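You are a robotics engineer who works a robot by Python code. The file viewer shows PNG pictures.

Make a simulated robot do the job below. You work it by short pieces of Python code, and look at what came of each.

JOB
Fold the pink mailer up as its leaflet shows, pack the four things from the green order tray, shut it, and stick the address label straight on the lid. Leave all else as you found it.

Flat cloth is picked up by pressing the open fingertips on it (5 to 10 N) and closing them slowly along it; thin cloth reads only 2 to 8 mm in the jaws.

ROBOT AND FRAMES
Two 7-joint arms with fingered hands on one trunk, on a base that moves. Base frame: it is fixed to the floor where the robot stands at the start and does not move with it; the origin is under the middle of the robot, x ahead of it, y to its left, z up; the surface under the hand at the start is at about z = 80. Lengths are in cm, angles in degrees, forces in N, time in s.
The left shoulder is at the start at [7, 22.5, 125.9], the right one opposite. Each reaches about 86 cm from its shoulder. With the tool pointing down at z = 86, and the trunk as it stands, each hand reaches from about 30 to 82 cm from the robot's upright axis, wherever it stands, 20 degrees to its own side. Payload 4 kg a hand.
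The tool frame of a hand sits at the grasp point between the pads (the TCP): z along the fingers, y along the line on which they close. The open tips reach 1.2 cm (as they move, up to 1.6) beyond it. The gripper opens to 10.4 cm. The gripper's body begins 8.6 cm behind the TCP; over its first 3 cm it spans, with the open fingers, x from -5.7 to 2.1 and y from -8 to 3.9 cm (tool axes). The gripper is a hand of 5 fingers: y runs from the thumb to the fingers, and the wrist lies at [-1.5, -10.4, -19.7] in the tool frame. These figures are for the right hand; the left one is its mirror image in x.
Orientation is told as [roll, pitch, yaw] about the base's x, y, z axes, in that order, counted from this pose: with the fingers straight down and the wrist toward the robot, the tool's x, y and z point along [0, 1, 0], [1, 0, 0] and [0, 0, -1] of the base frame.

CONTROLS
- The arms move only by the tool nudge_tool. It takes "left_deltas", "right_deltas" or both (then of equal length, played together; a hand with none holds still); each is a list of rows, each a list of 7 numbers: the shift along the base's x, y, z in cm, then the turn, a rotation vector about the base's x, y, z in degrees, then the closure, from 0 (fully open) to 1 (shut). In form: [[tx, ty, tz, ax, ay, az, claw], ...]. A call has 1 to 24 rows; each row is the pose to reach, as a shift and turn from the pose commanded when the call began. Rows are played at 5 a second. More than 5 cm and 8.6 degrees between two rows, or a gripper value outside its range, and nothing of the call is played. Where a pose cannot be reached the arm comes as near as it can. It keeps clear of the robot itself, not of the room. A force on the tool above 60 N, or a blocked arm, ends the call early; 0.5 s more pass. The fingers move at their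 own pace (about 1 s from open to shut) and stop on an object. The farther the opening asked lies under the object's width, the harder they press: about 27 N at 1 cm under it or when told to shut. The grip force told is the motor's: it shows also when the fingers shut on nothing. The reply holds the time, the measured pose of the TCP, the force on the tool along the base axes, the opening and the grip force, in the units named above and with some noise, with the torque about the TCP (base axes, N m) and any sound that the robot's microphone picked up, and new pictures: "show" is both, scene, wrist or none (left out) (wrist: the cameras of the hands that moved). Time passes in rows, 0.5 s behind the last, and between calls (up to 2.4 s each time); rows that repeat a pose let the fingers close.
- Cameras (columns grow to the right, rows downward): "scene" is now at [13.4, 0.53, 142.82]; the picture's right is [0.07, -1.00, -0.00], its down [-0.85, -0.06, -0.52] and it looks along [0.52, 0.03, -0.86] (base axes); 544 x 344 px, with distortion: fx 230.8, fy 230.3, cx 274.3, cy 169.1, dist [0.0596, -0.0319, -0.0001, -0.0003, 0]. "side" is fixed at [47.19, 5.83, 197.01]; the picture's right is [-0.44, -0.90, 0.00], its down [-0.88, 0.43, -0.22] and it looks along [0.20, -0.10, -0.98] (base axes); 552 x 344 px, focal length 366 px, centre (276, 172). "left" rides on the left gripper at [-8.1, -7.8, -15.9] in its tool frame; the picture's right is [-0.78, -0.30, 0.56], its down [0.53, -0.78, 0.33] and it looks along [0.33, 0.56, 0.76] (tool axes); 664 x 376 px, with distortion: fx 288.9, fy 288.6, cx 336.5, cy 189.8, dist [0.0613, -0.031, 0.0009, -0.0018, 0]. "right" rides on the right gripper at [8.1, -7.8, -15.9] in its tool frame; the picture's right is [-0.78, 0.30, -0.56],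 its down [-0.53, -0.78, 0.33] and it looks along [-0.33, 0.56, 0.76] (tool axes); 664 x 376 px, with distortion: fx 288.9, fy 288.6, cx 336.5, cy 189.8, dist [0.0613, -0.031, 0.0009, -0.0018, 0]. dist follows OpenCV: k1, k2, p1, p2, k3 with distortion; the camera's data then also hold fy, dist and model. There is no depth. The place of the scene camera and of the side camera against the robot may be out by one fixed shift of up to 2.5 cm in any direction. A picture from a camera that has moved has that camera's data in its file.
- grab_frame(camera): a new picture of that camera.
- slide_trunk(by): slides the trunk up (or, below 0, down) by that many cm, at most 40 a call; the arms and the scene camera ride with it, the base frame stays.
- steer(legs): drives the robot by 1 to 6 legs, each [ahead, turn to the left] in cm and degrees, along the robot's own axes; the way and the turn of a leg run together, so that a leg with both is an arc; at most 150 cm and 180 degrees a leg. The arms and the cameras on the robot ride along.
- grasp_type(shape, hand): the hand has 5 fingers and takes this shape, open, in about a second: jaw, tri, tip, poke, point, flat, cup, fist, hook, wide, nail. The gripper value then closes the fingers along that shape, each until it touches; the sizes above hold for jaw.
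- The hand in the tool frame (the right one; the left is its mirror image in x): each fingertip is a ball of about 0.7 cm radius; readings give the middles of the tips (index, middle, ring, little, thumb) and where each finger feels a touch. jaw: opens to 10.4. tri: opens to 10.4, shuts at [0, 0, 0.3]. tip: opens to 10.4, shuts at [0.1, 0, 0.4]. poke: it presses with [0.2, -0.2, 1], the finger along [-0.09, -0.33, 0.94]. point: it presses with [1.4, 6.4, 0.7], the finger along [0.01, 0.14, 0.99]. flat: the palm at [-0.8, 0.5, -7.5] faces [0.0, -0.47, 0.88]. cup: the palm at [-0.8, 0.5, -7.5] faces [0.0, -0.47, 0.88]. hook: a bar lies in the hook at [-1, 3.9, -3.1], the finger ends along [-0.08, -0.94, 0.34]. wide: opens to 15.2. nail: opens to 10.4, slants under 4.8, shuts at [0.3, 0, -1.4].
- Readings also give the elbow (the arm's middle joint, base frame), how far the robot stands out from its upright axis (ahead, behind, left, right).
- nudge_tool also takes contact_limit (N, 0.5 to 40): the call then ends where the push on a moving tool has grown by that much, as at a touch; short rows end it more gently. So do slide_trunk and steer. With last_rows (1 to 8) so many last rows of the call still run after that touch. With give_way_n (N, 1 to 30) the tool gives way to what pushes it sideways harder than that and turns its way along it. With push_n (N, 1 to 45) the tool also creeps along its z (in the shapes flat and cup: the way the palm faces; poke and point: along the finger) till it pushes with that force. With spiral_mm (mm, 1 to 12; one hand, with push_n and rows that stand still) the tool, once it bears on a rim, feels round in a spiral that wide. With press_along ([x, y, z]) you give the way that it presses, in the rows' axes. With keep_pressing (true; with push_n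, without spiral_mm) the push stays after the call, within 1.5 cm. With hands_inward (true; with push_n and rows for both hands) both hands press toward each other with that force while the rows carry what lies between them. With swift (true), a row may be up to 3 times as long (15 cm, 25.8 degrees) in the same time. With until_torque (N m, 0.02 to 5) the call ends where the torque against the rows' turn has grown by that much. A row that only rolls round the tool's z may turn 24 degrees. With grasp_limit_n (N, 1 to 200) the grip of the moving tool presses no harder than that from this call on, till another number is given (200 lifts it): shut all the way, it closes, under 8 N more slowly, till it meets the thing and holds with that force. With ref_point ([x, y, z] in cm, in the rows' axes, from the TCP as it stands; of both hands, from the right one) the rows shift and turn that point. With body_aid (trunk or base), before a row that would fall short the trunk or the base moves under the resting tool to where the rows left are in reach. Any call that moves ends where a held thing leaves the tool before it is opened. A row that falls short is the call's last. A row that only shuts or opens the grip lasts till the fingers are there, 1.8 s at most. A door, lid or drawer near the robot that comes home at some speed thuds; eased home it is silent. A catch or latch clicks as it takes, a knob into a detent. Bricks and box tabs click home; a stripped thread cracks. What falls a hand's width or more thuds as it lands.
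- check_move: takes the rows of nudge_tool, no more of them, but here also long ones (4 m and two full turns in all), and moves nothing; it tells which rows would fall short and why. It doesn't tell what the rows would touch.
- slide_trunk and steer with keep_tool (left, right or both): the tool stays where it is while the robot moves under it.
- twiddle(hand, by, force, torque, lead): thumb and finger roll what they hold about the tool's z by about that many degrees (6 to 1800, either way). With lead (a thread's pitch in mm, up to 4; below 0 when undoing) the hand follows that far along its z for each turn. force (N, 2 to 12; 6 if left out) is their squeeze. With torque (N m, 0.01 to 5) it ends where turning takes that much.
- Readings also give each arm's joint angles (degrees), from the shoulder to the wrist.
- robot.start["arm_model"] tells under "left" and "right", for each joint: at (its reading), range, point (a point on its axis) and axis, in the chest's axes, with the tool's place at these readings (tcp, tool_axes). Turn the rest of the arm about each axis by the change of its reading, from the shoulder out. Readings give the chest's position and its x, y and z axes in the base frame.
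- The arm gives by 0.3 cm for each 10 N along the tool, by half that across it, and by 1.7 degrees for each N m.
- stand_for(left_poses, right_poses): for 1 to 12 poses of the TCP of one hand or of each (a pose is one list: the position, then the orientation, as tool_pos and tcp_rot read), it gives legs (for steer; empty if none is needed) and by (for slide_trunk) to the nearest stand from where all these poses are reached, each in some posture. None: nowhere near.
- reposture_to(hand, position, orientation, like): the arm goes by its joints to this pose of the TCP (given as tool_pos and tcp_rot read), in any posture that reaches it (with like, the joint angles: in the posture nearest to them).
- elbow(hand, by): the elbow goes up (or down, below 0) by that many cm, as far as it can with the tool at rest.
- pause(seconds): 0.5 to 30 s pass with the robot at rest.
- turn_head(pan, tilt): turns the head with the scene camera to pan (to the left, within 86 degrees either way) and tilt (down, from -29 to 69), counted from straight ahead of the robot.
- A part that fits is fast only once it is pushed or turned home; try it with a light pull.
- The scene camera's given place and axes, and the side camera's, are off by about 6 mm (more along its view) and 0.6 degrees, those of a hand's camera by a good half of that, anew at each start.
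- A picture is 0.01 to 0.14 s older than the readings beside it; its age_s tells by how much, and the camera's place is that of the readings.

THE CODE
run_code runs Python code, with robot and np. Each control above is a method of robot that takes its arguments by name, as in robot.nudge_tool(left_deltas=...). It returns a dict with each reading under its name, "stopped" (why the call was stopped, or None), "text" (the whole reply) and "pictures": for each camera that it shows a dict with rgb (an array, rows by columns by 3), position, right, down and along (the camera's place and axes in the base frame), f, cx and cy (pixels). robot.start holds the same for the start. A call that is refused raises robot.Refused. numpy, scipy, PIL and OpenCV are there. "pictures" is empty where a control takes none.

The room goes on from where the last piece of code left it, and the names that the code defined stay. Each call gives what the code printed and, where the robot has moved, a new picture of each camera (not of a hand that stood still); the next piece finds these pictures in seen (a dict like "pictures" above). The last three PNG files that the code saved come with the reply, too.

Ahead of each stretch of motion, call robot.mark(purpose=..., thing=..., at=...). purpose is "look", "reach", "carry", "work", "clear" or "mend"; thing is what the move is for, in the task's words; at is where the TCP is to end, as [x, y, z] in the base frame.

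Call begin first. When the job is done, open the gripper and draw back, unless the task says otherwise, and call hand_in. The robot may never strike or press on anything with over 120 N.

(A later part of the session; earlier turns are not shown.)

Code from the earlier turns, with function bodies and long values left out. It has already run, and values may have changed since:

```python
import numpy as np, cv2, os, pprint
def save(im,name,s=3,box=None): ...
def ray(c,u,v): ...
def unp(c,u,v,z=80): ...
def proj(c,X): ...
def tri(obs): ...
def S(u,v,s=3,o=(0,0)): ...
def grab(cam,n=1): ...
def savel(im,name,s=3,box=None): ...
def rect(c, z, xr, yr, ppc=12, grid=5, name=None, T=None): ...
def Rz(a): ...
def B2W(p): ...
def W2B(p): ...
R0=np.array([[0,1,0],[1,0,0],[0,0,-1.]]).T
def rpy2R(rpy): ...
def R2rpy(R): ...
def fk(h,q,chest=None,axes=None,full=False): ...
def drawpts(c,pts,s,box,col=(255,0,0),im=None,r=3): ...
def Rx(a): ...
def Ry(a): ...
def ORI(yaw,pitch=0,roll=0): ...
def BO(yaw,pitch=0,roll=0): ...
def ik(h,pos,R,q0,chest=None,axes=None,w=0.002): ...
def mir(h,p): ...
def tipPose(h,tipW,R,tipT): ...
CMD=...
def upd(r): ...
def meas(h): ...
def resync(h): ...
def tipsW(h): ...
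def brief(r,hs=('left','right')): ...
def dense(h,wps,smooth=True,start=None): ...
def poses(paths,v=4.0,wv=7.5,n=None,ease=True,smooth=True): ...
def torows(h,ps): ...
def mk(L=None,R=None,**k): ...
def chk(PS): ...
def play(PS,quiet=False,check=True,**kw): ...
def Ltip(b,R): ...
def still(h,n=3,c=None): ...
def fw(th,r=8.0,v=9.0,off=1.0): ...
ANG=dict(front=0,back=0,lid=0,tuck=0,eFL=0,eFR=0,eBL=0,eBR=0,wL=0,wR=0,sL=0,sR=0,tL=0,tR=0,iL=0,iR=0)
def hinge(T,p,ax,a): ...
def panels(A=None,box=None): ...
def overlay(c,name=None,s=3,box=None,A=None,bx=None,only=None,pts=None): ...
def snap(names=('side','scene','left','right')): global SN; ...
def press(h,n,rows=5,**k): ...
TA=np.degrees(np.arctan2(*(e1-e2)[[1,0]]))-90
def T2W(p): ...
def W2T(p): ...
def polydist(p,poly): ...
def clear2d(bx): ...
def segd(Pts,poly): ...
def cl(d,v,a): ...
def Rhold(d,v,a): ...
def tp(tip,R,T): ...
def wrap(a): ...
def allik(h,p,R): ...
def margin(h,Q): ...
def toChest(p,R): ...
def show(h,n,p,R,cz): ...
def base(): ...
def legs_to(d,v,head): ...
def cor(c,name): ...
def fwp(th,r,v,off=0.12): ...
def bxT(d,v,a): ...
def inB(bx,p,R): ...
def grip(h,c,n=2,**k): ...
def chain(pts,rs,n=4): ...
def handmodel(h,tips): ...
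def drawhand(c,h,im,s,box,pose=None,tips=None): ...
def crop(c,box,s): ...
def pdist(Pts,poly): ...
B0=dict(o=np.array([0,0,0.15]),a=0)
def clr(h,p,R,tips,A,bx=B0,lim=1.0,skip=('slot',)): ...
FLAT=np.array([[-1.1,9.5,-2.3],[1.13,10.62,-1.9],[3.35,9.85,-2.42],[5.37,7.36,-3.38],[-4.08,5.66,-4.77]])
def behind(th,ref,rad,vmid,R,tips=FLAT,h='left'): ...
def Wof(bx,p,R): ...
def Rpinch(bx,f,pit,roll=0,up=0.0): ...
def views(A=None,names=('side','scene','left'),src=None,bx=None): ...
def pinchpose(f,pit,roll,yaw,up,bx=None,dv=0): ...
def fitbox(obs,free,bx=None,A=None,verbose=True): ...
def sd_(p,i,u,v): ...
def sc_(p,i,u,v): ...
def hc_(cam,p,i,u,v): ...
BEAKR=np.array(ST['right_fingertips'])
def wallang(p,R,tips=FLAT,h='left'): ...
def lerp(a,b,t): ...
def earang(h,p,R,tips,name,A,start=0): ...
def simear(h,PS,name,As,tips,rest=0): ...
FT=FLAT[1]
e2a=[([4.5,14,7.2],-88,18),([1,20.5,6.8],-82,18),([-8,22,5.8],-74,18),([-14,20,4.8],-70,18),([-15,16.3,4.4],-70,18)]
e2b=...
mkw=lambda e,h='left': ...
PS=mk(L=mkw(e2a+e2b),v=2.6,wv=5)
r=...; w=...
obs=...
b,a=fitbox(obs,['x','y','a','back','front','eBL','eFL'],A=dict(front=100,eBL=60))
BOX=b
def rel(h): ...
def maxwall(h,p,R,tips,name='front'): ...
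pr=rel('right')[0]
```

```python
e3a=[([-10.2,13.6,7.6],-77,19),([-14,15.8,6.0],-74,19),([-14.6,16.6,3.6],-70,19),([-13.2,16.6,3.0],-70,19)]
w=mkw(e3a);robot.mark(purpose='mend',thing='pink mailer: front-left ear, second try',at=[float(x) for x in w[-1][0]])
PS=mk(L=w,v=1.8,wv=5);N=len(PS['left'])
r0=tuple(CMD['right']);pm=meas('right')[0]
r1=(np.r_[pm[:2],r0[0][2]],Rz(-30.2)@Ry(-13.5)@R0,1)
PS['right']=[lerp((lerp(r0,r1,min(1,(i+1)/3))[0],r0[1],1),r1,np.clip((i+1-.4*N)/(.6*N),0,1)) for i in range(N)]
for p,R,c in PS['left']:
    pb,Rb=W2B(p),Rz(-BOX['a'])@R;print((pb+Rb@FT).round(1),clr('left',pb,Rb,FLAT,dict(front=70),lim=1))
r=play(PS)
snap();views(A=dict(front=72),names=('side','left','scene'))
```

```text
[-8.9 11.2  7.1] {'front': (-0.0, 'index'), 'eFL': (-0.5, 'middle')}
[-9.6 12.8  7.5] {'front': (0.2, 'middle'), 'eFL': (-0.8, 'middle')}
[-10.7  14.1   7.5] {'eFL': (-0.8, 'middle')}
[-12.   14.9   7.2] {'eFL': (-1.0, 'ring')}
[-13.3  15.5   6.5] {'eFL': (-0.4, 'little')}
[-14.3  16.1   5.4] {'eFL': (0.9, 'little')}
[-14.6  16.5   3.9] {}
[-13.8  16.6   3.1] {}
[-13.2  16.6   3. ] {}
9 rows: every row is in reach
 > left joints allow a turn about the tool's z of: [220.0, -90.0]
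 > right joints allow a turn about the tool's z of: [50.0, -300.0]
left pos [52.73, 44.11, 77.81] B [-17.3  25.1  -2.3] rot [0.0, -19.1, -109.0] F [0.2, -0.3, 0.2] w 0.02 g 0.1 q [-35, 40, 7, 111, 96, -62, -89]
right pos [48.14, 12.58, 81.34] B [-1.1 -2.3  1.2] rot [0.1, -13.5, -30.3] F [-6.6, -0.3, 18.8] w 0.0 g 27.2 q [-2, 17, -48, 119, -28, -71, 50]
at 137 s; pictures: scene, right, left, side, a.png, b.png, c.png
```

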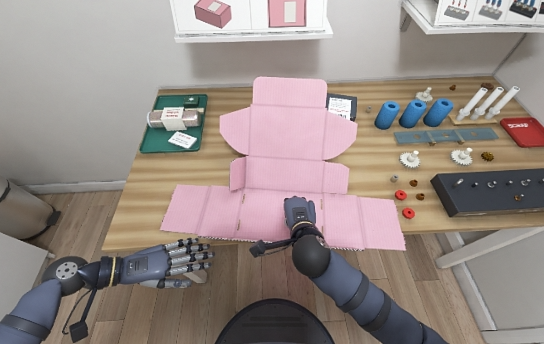

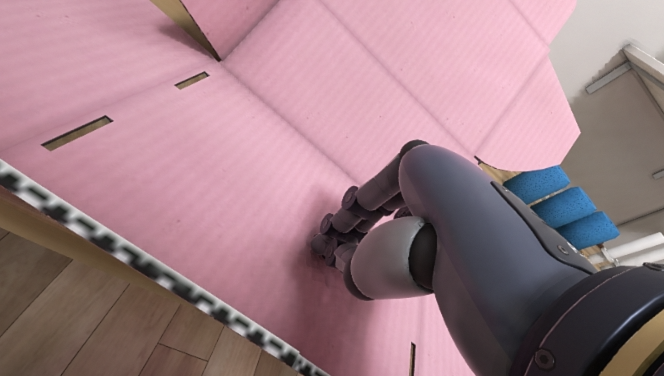

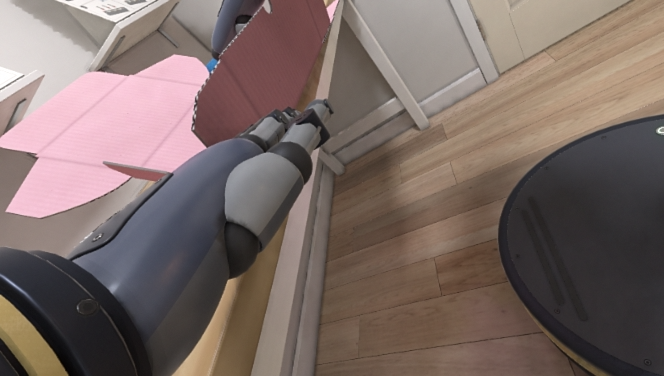

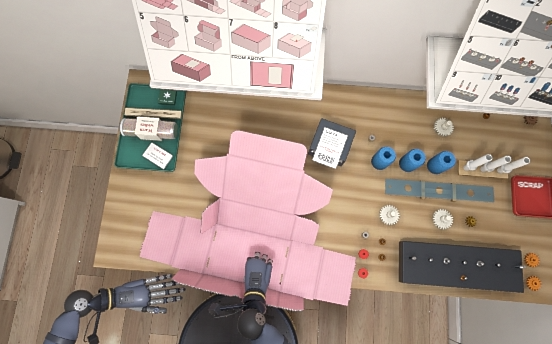

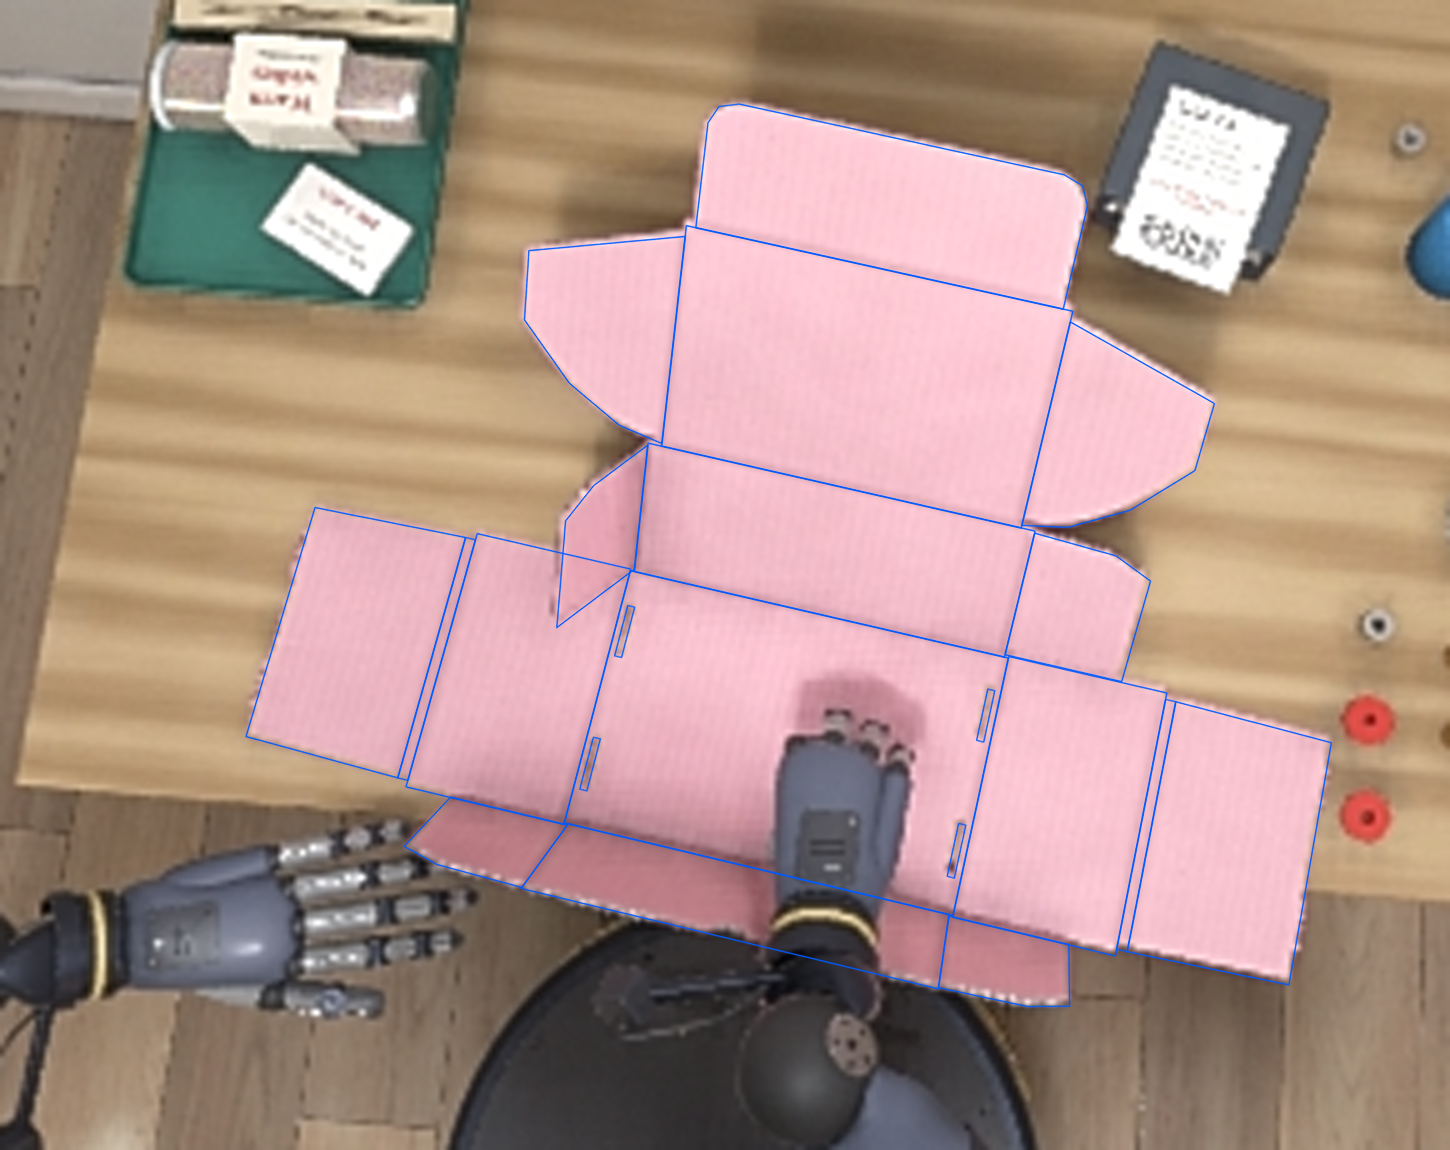

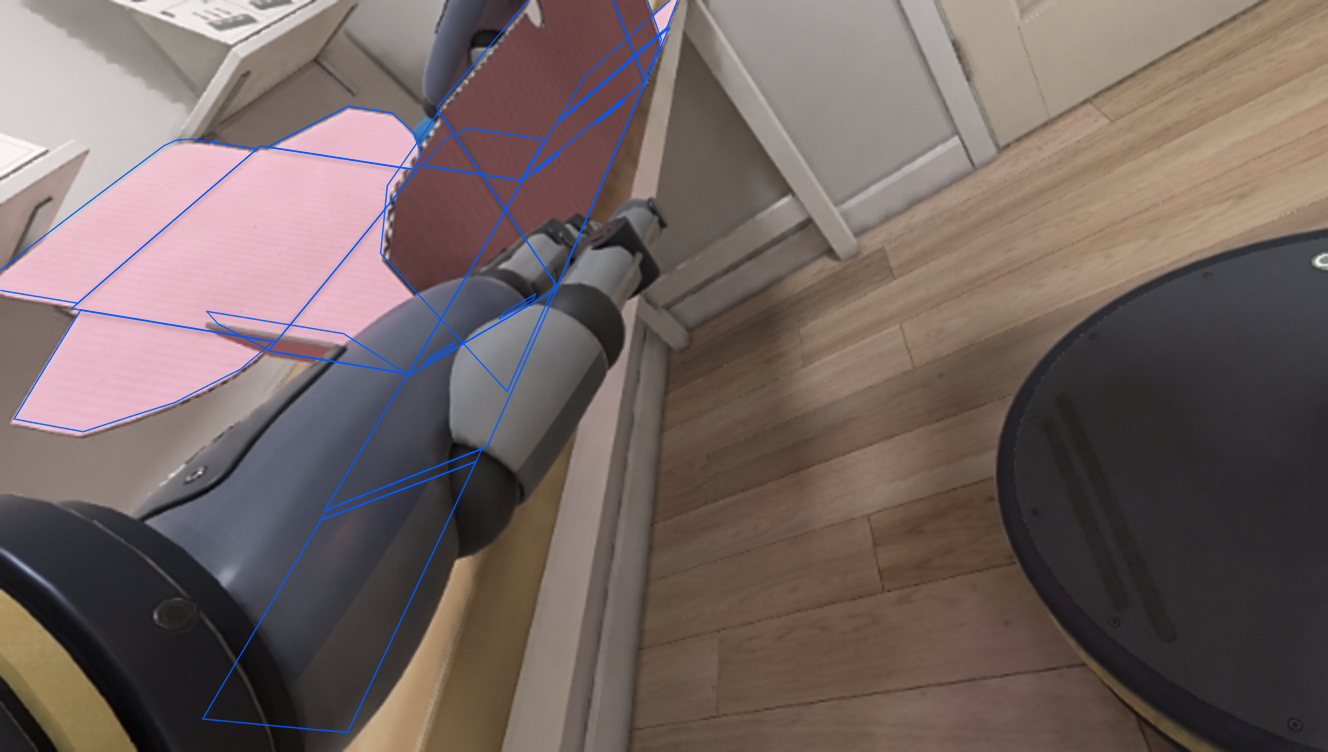

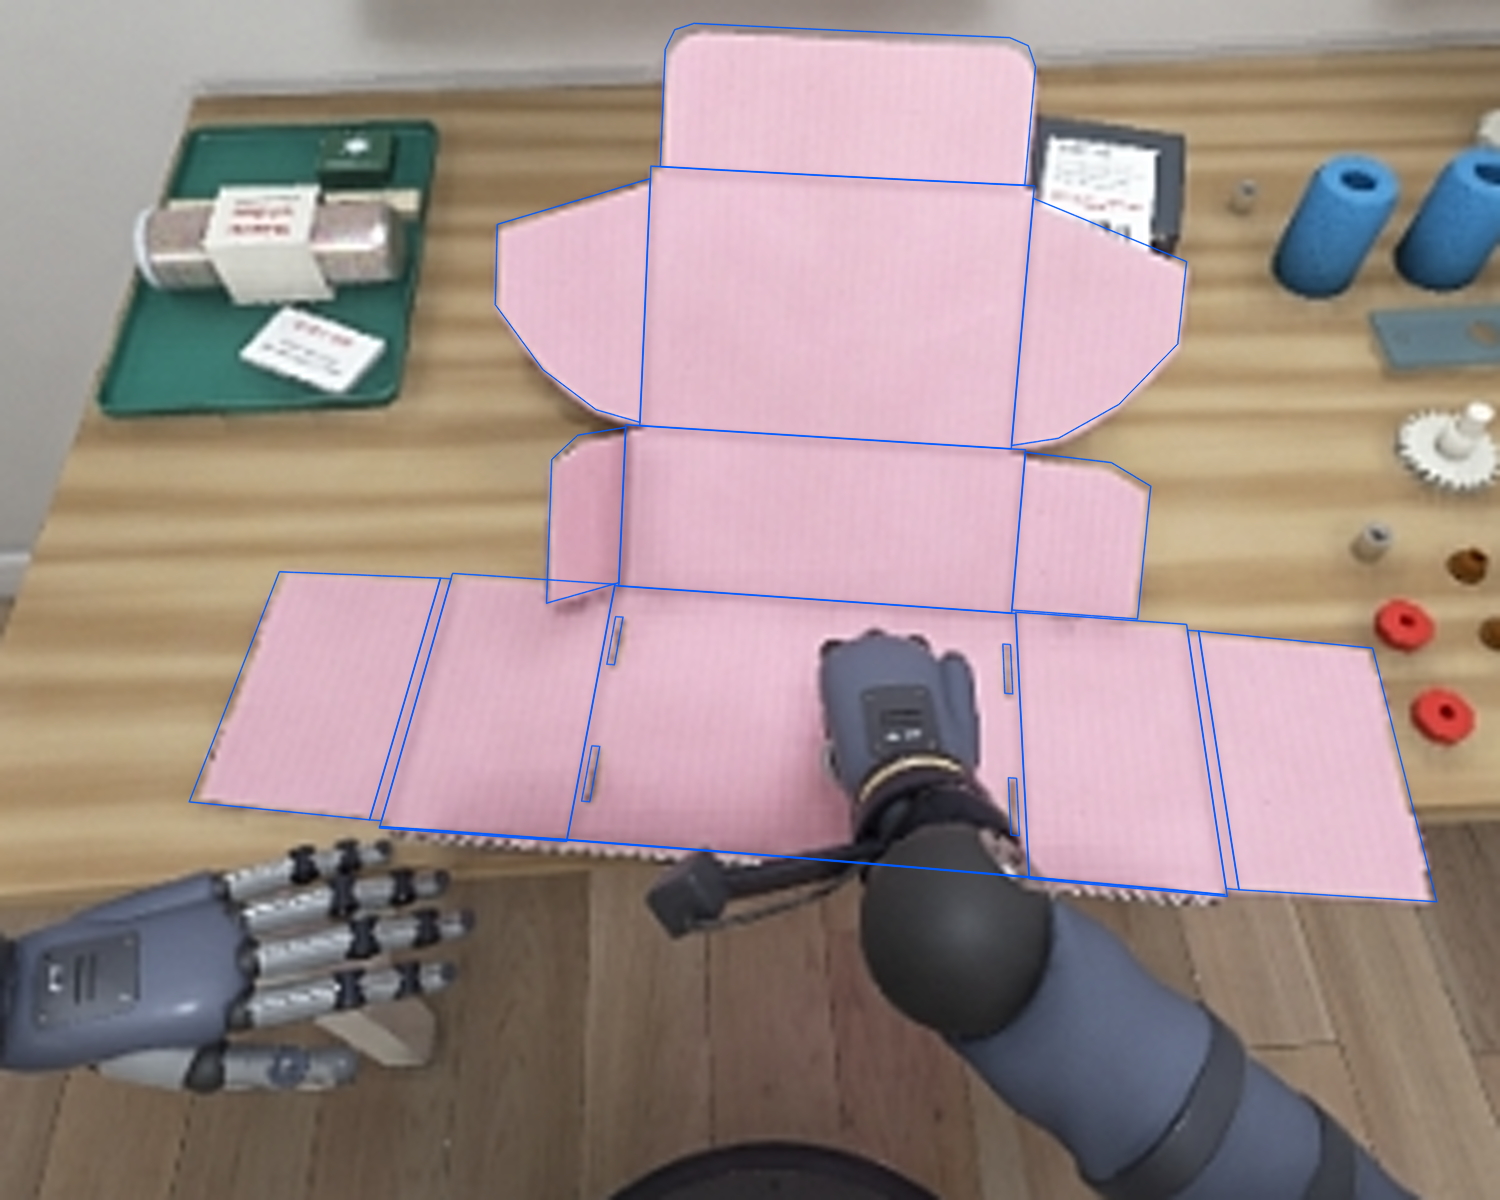

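```python
ANG['front']=73
e3b=[([-11.2,16.5,3.1],-70,19),([-8.4,16.2,3.9],-72,19),([-4.9,15.5,4.8],-78,18),([-3.2,13.2,5.3],-85,18),([-3.0,10.8,5.6],-88,18),([-3.8,8.4,5.8],-88,18)]
w=mkw(e3b);PS=mk(L=w,v=1.6,wv=5)
simear('left',PS,'eFL',[dict(front=62),dict(front=76)],FLAT)
robot.mark(purpose='work',thing='pink mailer: fold the front-left ear in',at=[float(x) for x in w[-1][0]])
r=play(PS,contact_limit=7);brief(r,['right'])
snap();views(A=dict(front=68,eFL=135),names=('side','left','right'))
```

```text
[-12.3  16.6   3. ]  | 2 ring {} | 0 - {}
[-10.7  16.5   3.2]  | 16 ring {} | 8 ring {}
[-9.4 16.3  3.6]  | 30 ring {} | 22 ring {}
[-8.1 16.1  4. ]  | 40 ring {} | 36 ring {}
[-6.8 16.   4.3]  | 50 ring {} | 46 ring {}
[-5.6 15.9  4.6]  | 60 middle {} | 54 ring {}
[-4.6 15.2  4.9]  | 70 middle {} | 66 middle {}
[-3.8 14.2  5.1]  | 80 middle {} | 80 middle {}
[-3.1 13.   5.3]  | 92 middle {} | 92 middle {}
[-2.9 11.5  5.5]  | 104 middle {} | 106 middle {}
[-3.1 10.   5.7]  | 116 middle {} | 122 index {}
[-3.5  8.9  5.8]  | 128 index {} | 138 index {}
[-3.8  8.4  5.8]  | 134 index {} | 144 index {}
13 rows: every row is in reach
 > left_touch: [[-1.61, 10.37, -2.29], -, -, -, -]
 > left joints allow a turn about the tool's z of: [140.0, -130.0]
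left pos [57.74, 30.65, 81.18] B [-5.  17.8  1. ] rot [0.1, -18.5, -126.8] F [0.1, 1.1, 0.8] w 9.59 g 0.1 q [4, 36, -17, 100, 90, -77, -79]
 > left_touch: [[-1.61, 10.37, -2.29], -, -, -, -]
 > left joints allow a turn about the tool's z of: [140.0, -130.0]
right pos [48.25, 12.52, 81.35] B [-1.  -2.3  1.2] rot [0.2, -13.6, -30.3] F [-5.0, -0.9, 18.5] w 0.0 g 26.7 q [-2, 17, -48, 119, -28, -71, 50]
at 144 s; pictures: scene, left, side, a.png, b.png, c.png
```

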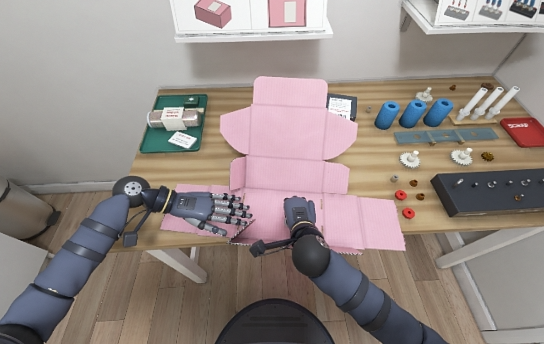

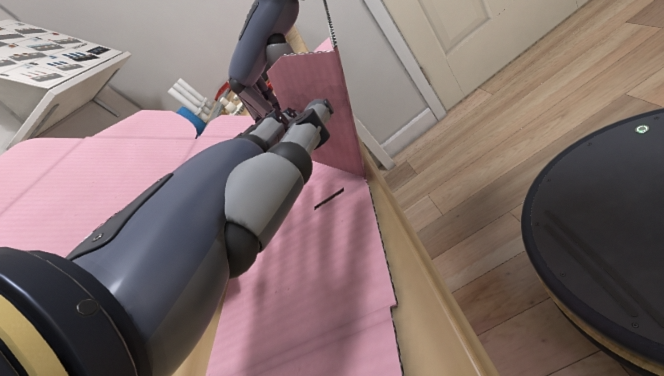

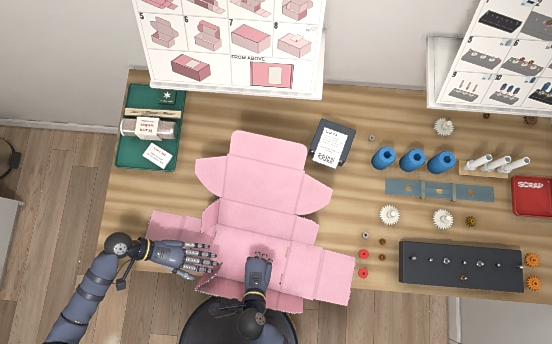

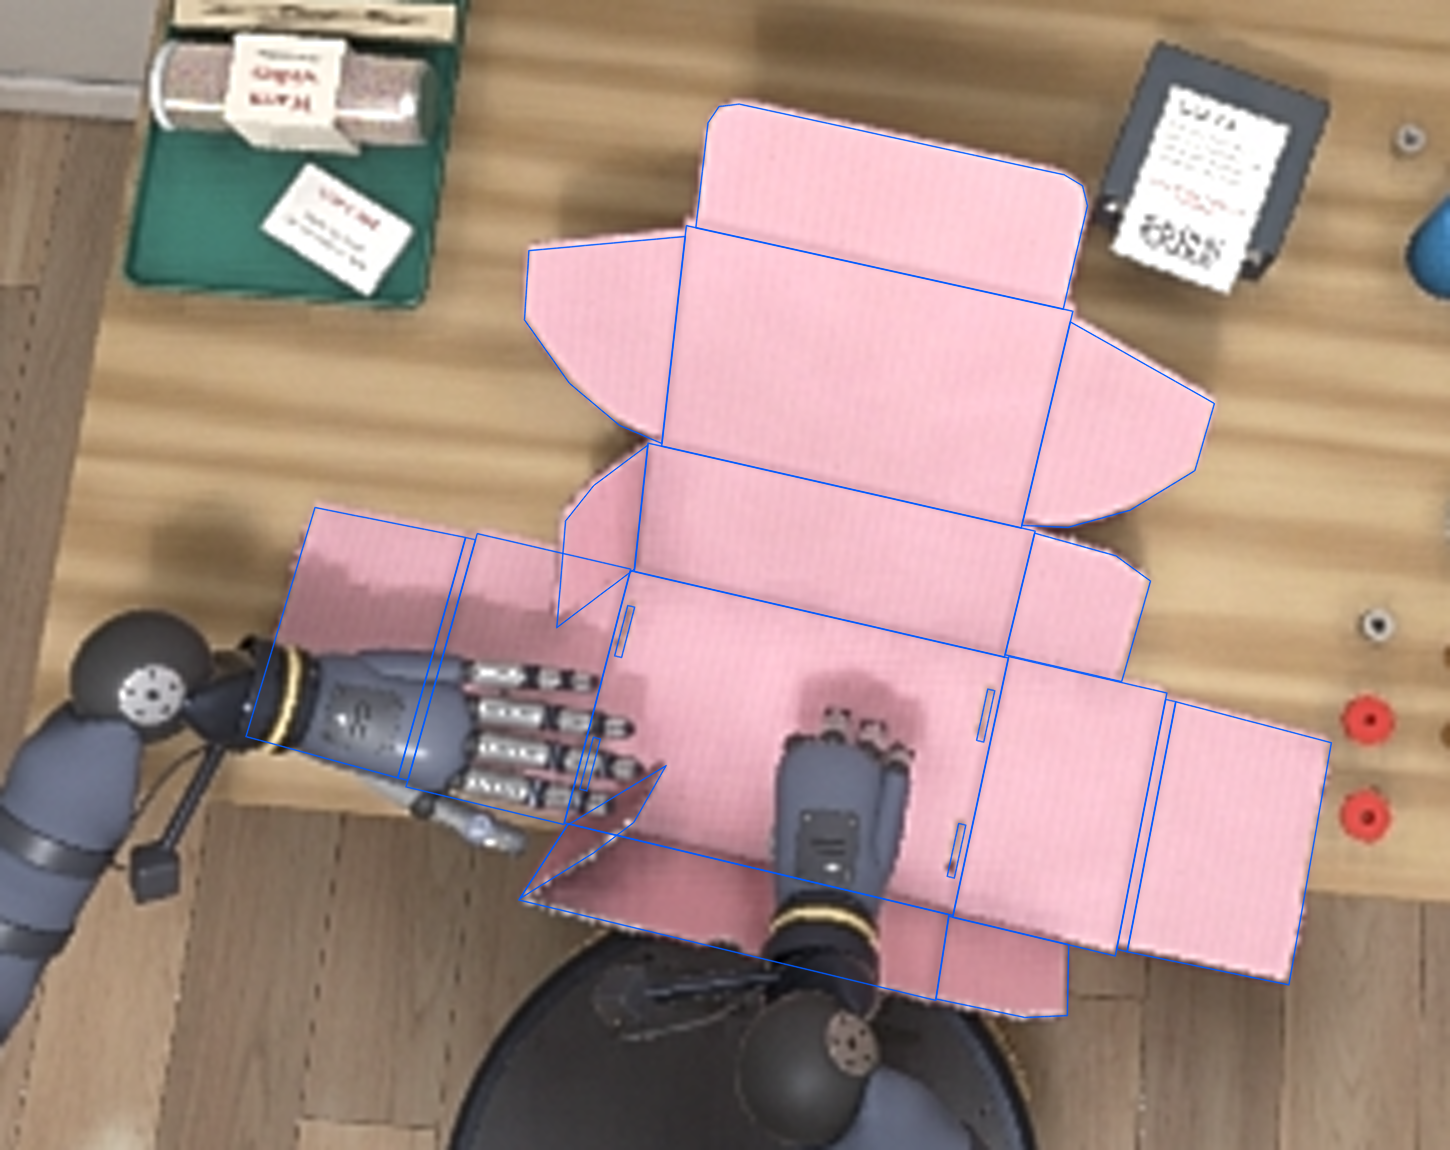

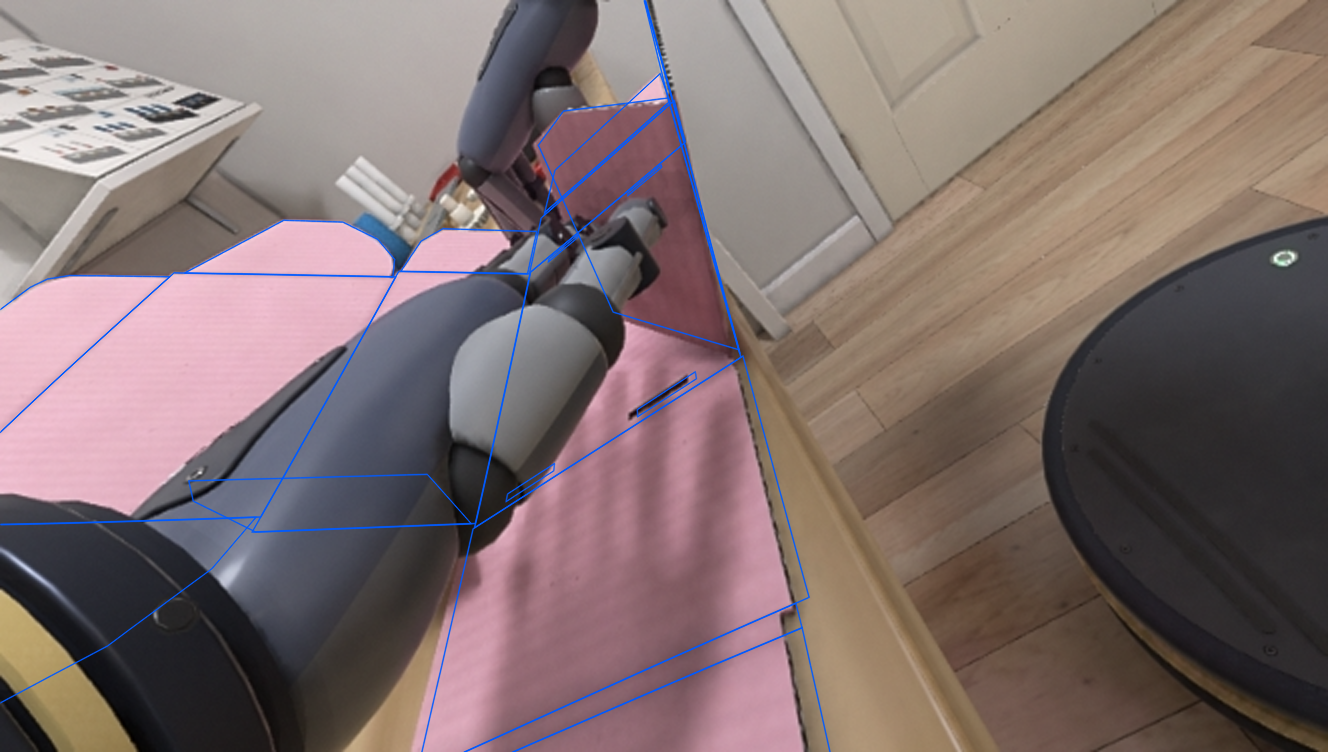

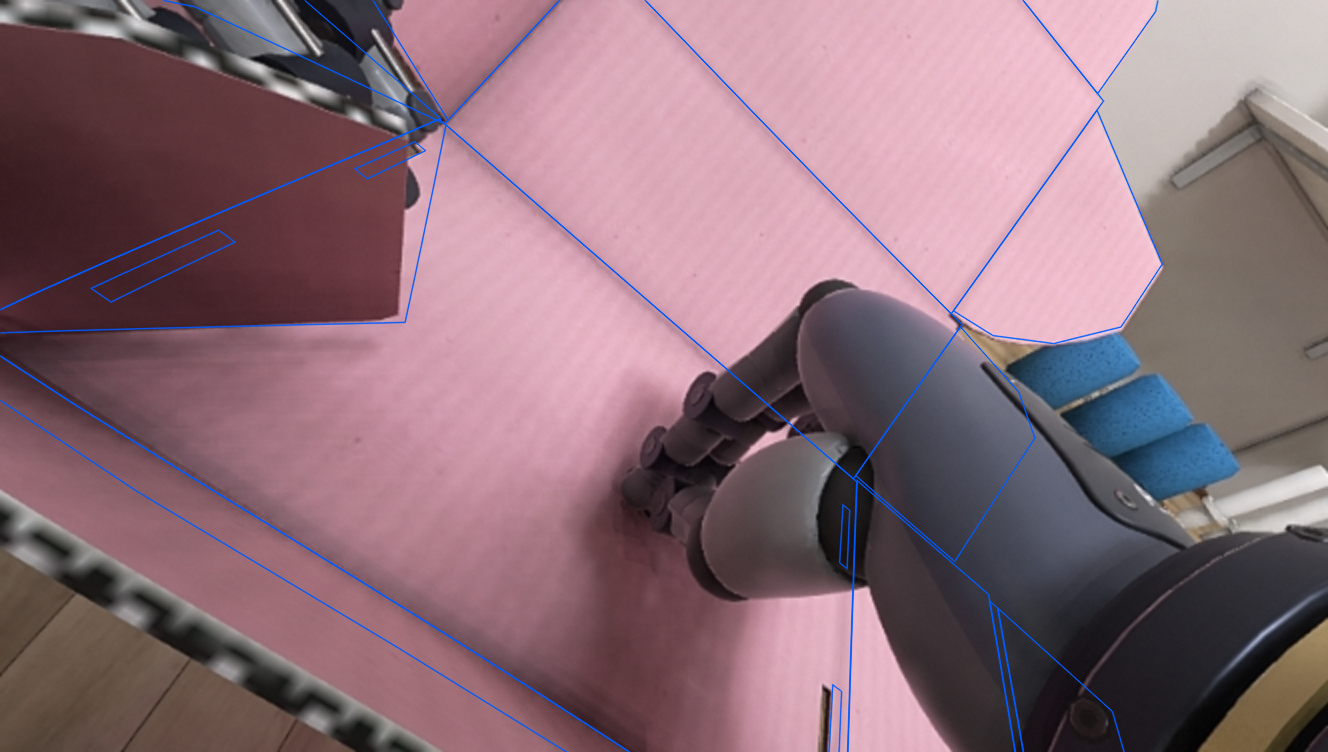

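```python
ANG.update(eFL=68,front=68)
w=mkw([([-4.3,13.5,5.9],-86,18),([-8,20,5.2],-72,20),([-17,24,2.0],-48,26)])
robot.mark(purpose='clear',thing='pink mailer: let the ear go',at=[float(x) for x in w[-1][0]])
PS=mk(L=w,v=3.2,wv=6);r=play(PS,quiet=True)
a2=B2W([-7.25,9.3,1.6]);a3=a2+Rz(TA)@np.array([-3.5,1.3,0])
wp=[(B2W([-1.6,-1.2,2.0]),BO(8,10),1),(B2W([-5.8,7.8,1.8]),BO(4,-1),1),(a2,BO(4,-2),1),(a3,BO(8,-2),1)]
robot.mark(purpose='mend',thing='pink mailer: square it to the table edge',at=[float(x) for x in a3])
PS=mk(R=wp,v=2.2,wv=4)
for p,R,c in PS['right']: print(W2B(p).round(1),clr('right',W2B(p),Rz(-BOX['a'])@R,BEAKR,{},lim=.6,skip=('slot','floor')))
r=play(PS)
B1=bxT(4.1,-46.3,TA-1.5)
snap();views(bx=B1,names=('side','left','scene'))
```

```text
10 rows: every row is in reach
[-1.2 -1.8  1.4] {'table': (0.2, 'middle')}
[-2.1 -0.3  2. ] {}
[-2.9  1.7  2. ] {}
[-3.6  3.6  1.9] {}
[-4.4  5.6  1.9] {}
[-5.5  7.4  1.8] {}
[-6.8  8.9  1.6] {'front': (0.0, 'thumb'), 'table': (0.4, 'middle')}
[-8.6 10.   1.6] {'front': (-1.6, 'thumb'), 'eFL': (-0.1, 'thumb'), 'table': (0.4, 'middle')}
[-10.2  10.1   1.6] {'front': (-1.1, 'thumb'), 'eFL': (0.0, 'palm'), 'table': (0.4, 'middle')}
[-10.9  10.1   1.6] {'front': (-1.0, 'index'), 'eFL': (-0.2, 'palm'), 'table': (0.4, 'middle')}
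10 rows: every row is in reach
 > right joints allow a turn about the tool's z of: [10.0, -270.0]
right pos [48.37, 28.2, 81.53] B [-10.7  10.    1.4] rot [-0.1, 2.6, -31.0] F [0.7, 0.0, 0.4] w 0.0 g 7.2 q [7, 0, -67, 111, -24, -97, 58]
at 149 s; pictures: scene, right, left, side, a.png, b.png, c.png
```

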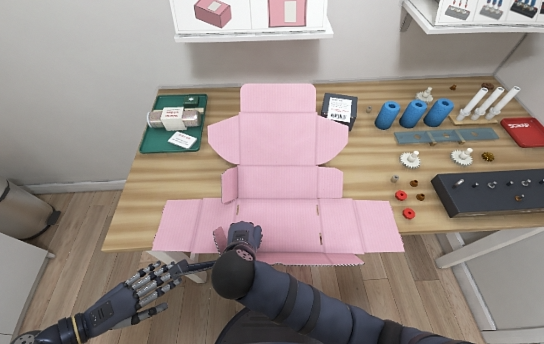

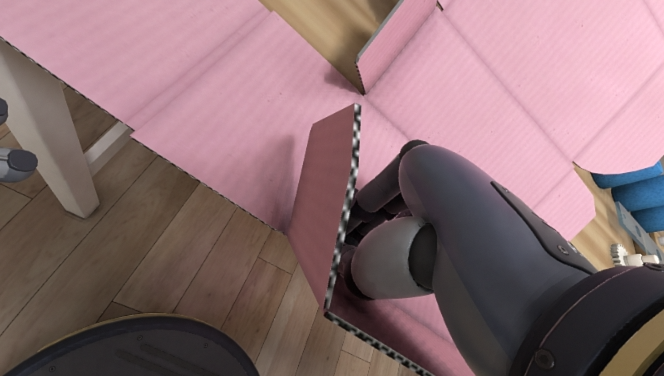

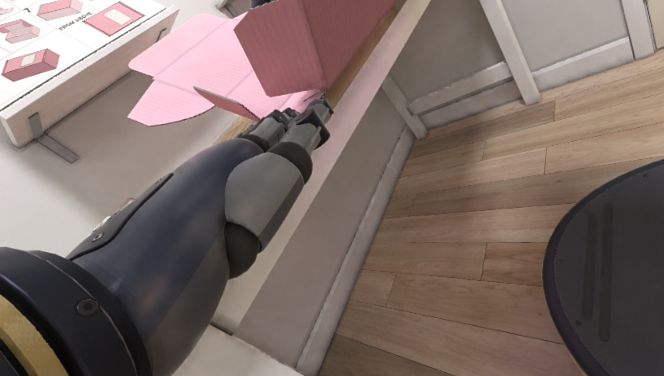

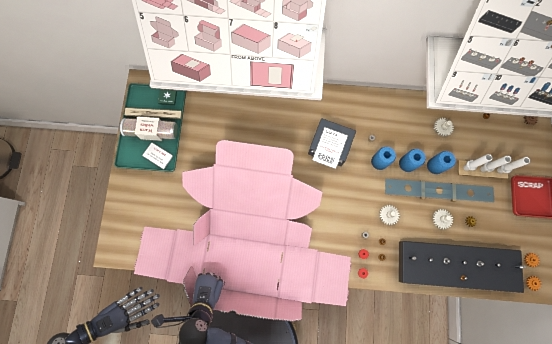

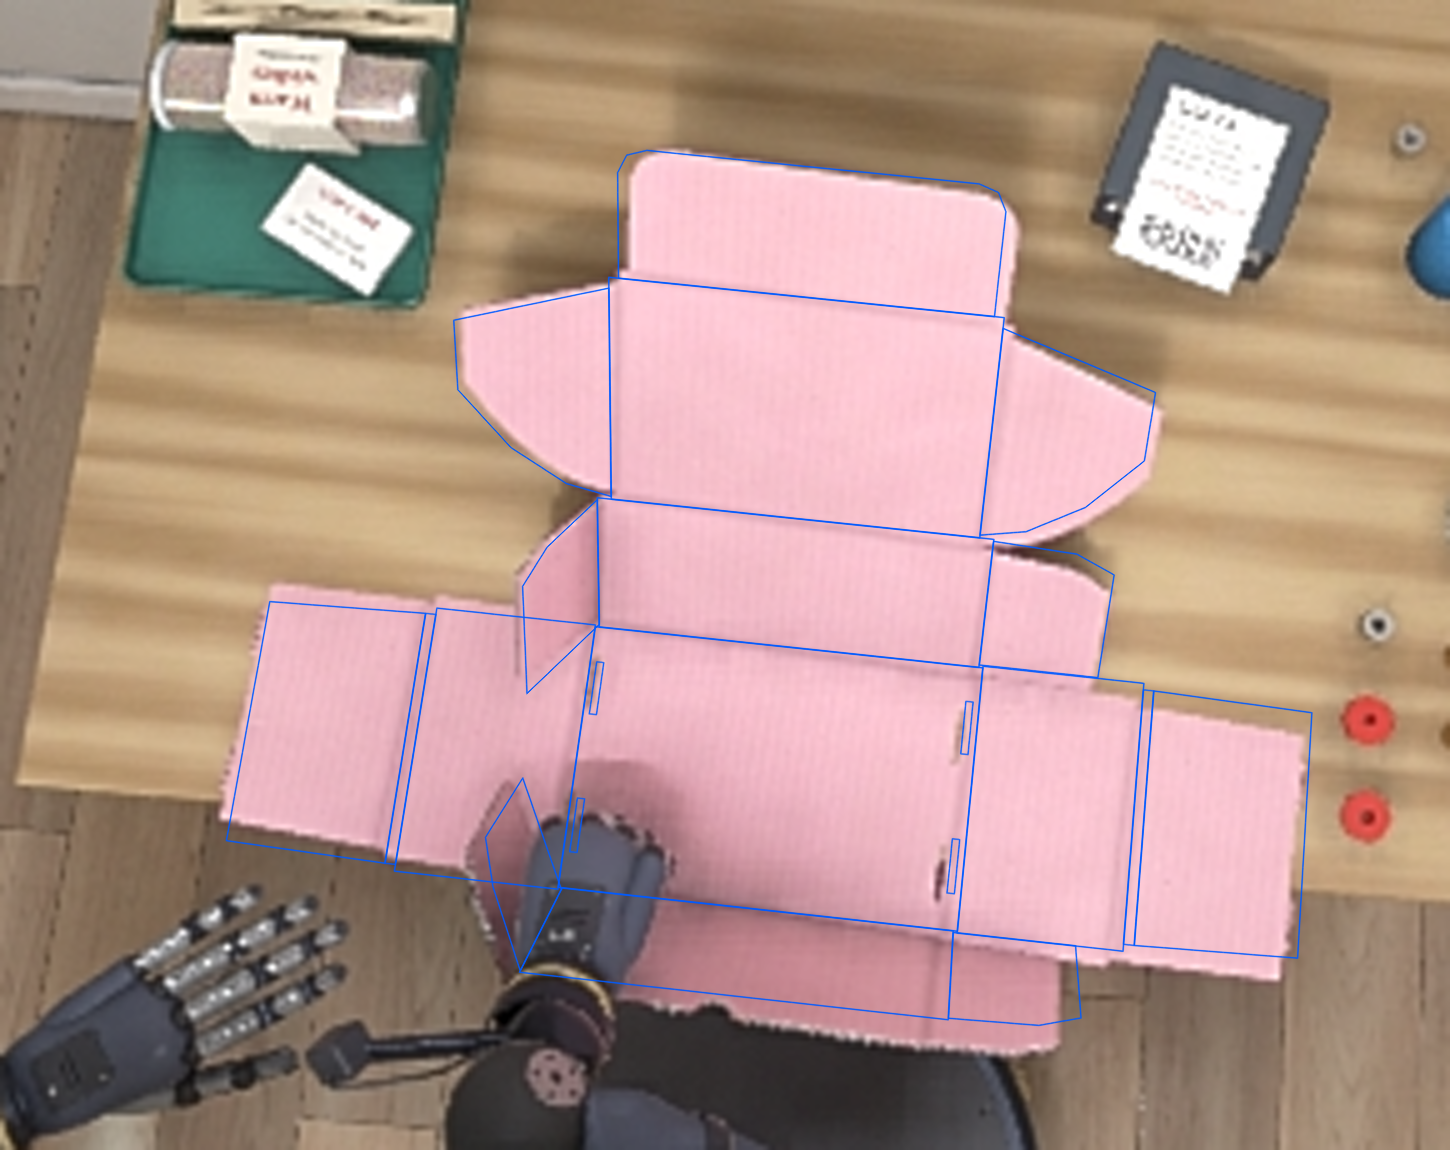

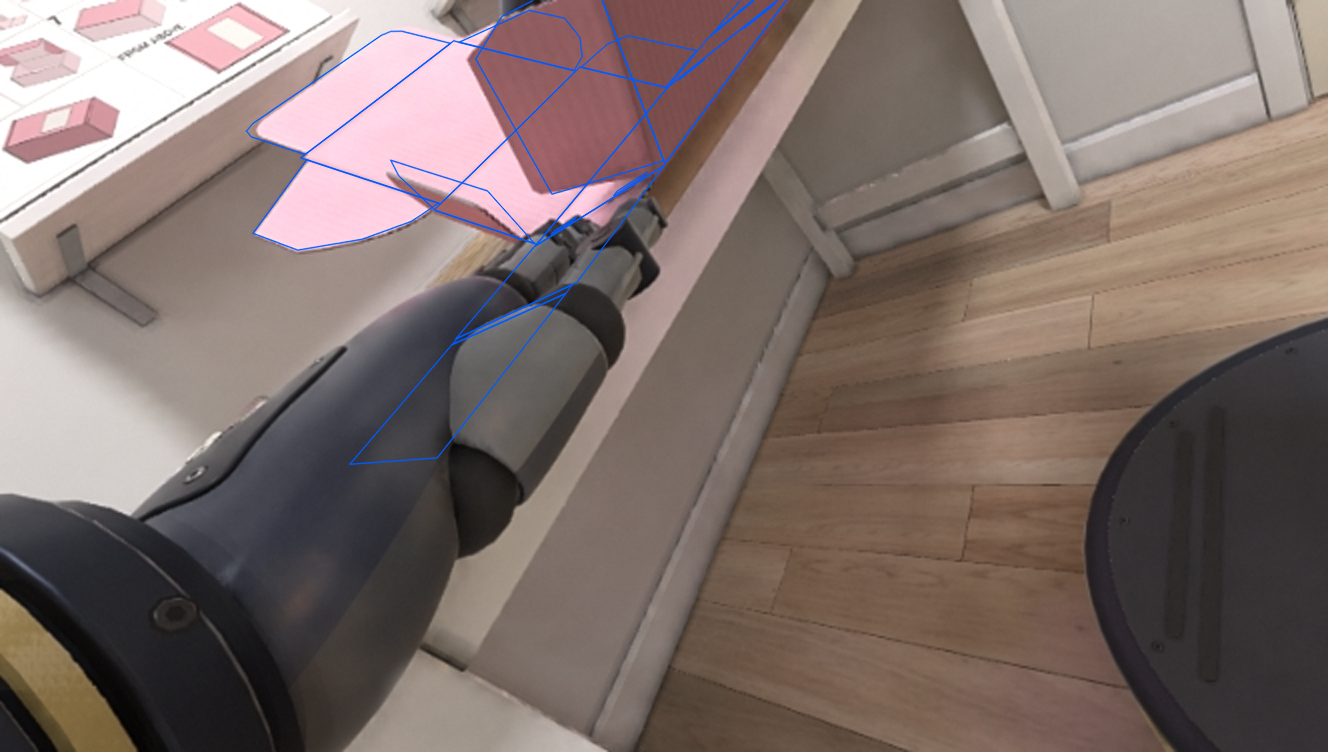

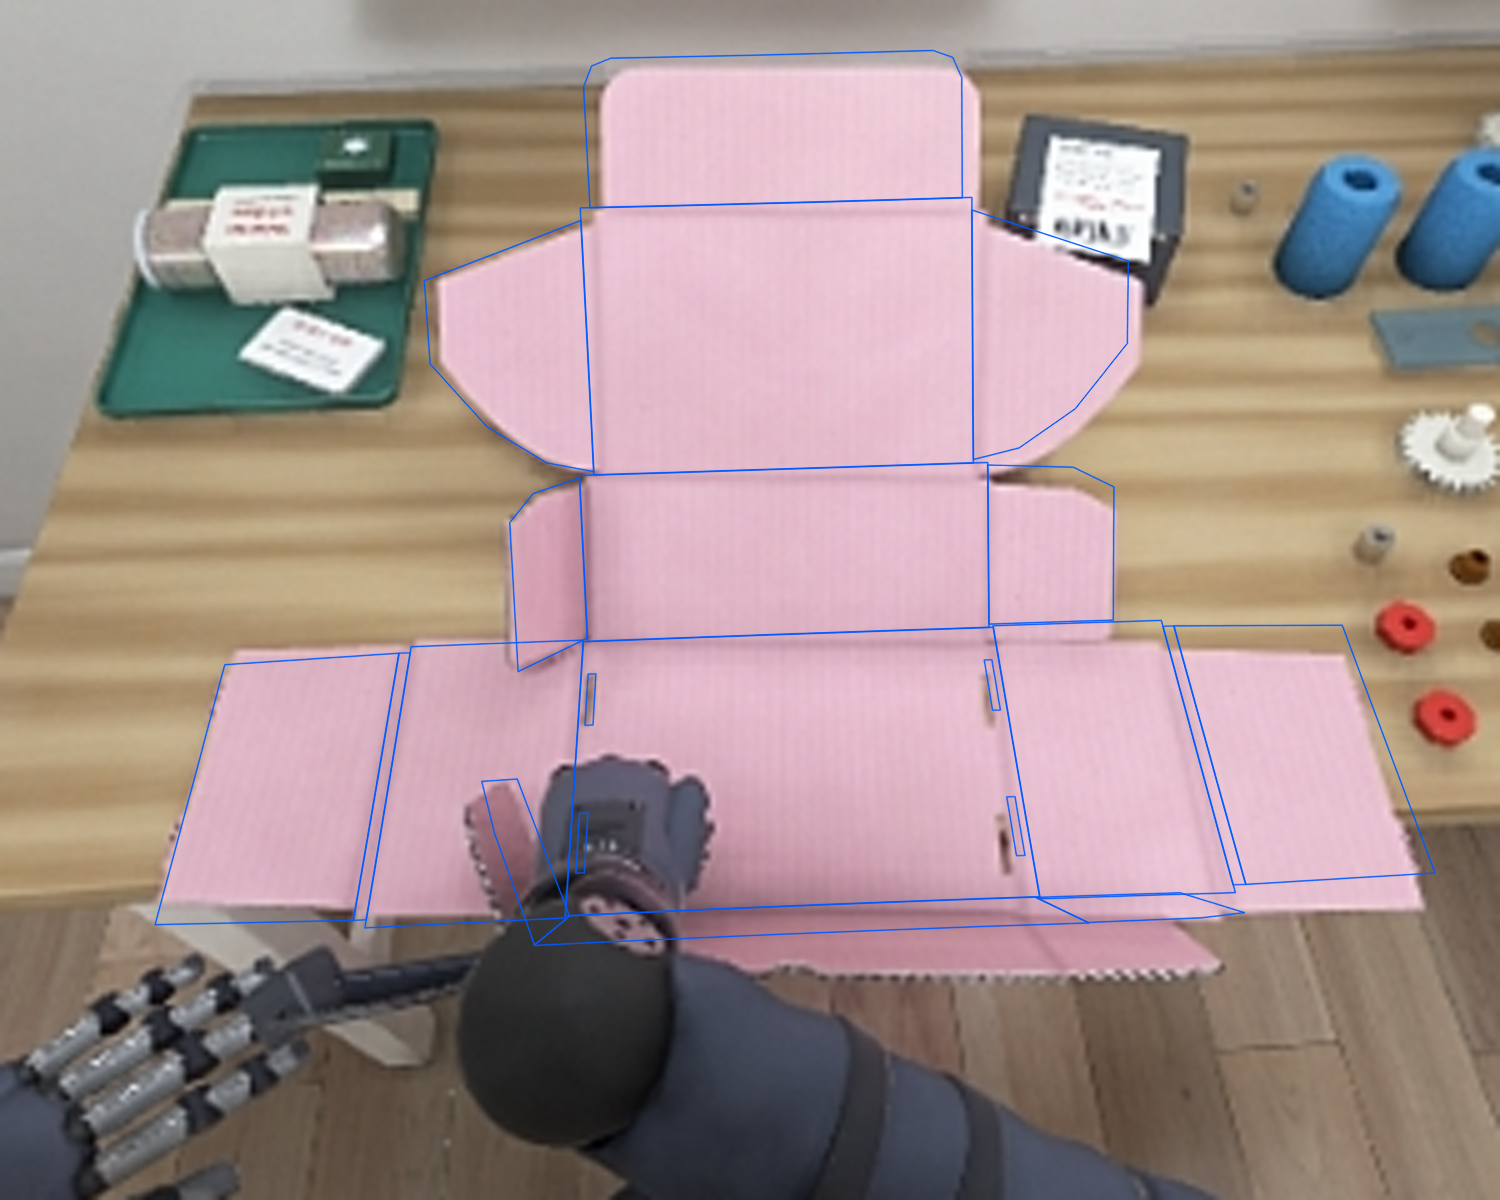

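```python
obs=[sd_('iL',1,220,819),sd_('iL',2,272,585),sd_('iR',1,1279,980),sd_('iR',2,1304,737),sc_('iL',2,236,651),sc_('iR',1,1423,908),sc_('iR',2,1344,656),
('right','sL',1,131,136),('right','sL',2,273,11),sc_('slotRf','c',1004,845),sd_('slotRf','c',940,880),
sc_('eFR',2,1221,966),sd_('eFR',2,1059,1043),('right','eFL',1,314,123),('right','eFL',2,358,104),
sd_('wL',4,462,311),sd_('wR',4,1163,411),sc_('wL',4,439,285),sc_('wR',4,1142,286),('right','eBL',1,357,62)]
obs=[o for o in obs if o[:3] not in(('right','sL',1),('right','sL',2))]
b,a=fitbox(obs,['x','y','a','back','front','eBL','eFL'],bx=B1)
BOX=b;ANG.update({k:a[k] for k in('back','front','eBL','eFL')})
def tabclr(h,p,R,tips):
    M,Lb=handmodel(h,tips);W=W2T(M[:,:3]@R.T+p)
    q=np.c_[np.maximum(-W[:,0],0),np.maximum(np.maximum(W[:,2],-12-W[:,2]),0)];d=np.linalg.norm(q,axis=1)-M[:,3];i=d.argmin();return round(float(d[i]),1),str(Lb[i])
def sideang(h,p,R,tips,s,start):
    M,Lb=handmodel(h,tips);W=M[:,:3]@R.T+p
    for ph in np.arange(start,150,1.5):
        P_=panels({'s'+s:ph},B0);d=np.minimum(pdist(W,P_['s'+s]),pdist(W,P_['i'+s]))-M[:,3]-.22
        if d.min()>=0: break
    i=d.argmin();return ph,(str(Lb[i])+' u%.1f r%.1f'%(W[i,0],np.hypot(abs(W[i,1])-12.25,W[i,2])) if d.min()<.3 else '-')
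def simside(h,PS,s,tips):
    ph=0
    for p,R,c in PS[h]:
        pb,Rb=W2B(p),Rz(-BOX['a'])@R;ph,l=sideang(h,pb,Rb,tips,s,ph)
        print((pb+Rb@tips[1]).round(1),ph,l,'tab',tabclr(h,p,R,tips),clr(h,pb,Rb,tips,{'s'+s:ph},lim=.5,skip=('slot','s'+s,'i'+s,'t'+s)).keys()-{'table'})
def arc(ph,r,off=1.0): t=np.radians(ph);return 12.25+r*np.cos(t)+off*np.sin(t),.1+r*np.sin(t)-off*np.cos(t)
s0=[([-11.5,20,-1.2],-46,29),([-7.9,18.9,-1.5],-45,30)]
s1=[([-7.9,19,.2],-45,30),([-7.0,*arc(22,7.8)],-48,29),([-5,*arc(45,8.3)],-55,25),([-3.5,*arc(72,8.4)],-65,19),([-2.5,*arc(104,8.4)],-72,14)]
PS=mk(L=mkw(s0+s1),v=1.6,wv=5);chk(PS);simside('left',PS,'L',FLAT)
```

```text
T [  3.75 -45.76   0.15] yaw-TA -3.9 {} {'back': np.float64(41.5), 'front': np.float64(61.3), 'eBL': np.float64(64.6), 'eFL': np.float64(64.3)} res [0.3 0.2 0.4 0.3 0.7 0.4 0.3 0.2 0.1 0.4 0.6 0.1 0.2 0.1 0.1 0.7 0.6 0.2]
20 rows: every row is in reach
[-12.6  23.6   1.5] 0.0 - tab (5.1, 'little') set()
[-12.7  22.6   0.6] 0.0 - tab (5.2, 'little') set()
[-12.6  21.6  -0.2] 0.0 - tab (5.3, 'little') set()
[-12.1  20.7  -0.9] 0.0 - tab (4.9, 'ring') set()
[-11.2  19.7  -1.3] 0.0 - tab (4.1, 'ring') set()
[-9.8 19.2 -1.4] 0.0 - tab (2.8, 'ring') set()
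[-8.3 18.9 -1.5] 0.0 - tab (1.3, 'ring') set()
[-7.9 19.  -0.4] 4.5 ring u-8.3 r10.1 tab (0.9, 'ring') set()
[-7.7 19.2  0.9] 13.5 middle u-7.6 r6.8 tab (1.0, 'little') set()
[-7.1 19.8  1.9] 19.5 middle u-6.9 r7.6 tab (1.1, 'little') set()
[-6.5 19.8  3. ] 27.0 middle u-6.3 r7.9 tab (2.1, 'little') set()
[-5.8 19.5  4.1] 36.0 index u-8.1 r7.6 tab (3.2, 'little') set()
[-5.1 18.9  5.1] 45.0 index u-7.5 r7.9 tab (4.3, 'little') set()
[-4.5 18.2  6.1] 52.5 index u-6.9 r8.1 tab (5.4, 'little') set()
[-4.  17.3  7. ] 61.5 middle u-3.9 r8.4 tab (6.4, 'middle') set()
[-3.6 16.1  7.7] 70.5 middle u-3.5 r8.4 tab (7.1, 'middle') {'eFL'}
[-3.2 14.5  8.1] 82.5 middle u-3.1 r8.3 tab (7.5, 'middle') {'eFL'}
[-2.8 13.   8.4] 94.5 middle u-2.8 r8.3 tab (7.7, 'middle') {'eFL'}
[-2.6 11.8  8.5] 102.0 middle u-2.5 r8.4 tab (7.8, 'middle') {'eFL'}
[-2.5 11.2  8.5] 106.5 middle u-2.4 r8.5 tab (7.9, 'middle') {'eFL'}
at 149 s; pictures: scene, side
```

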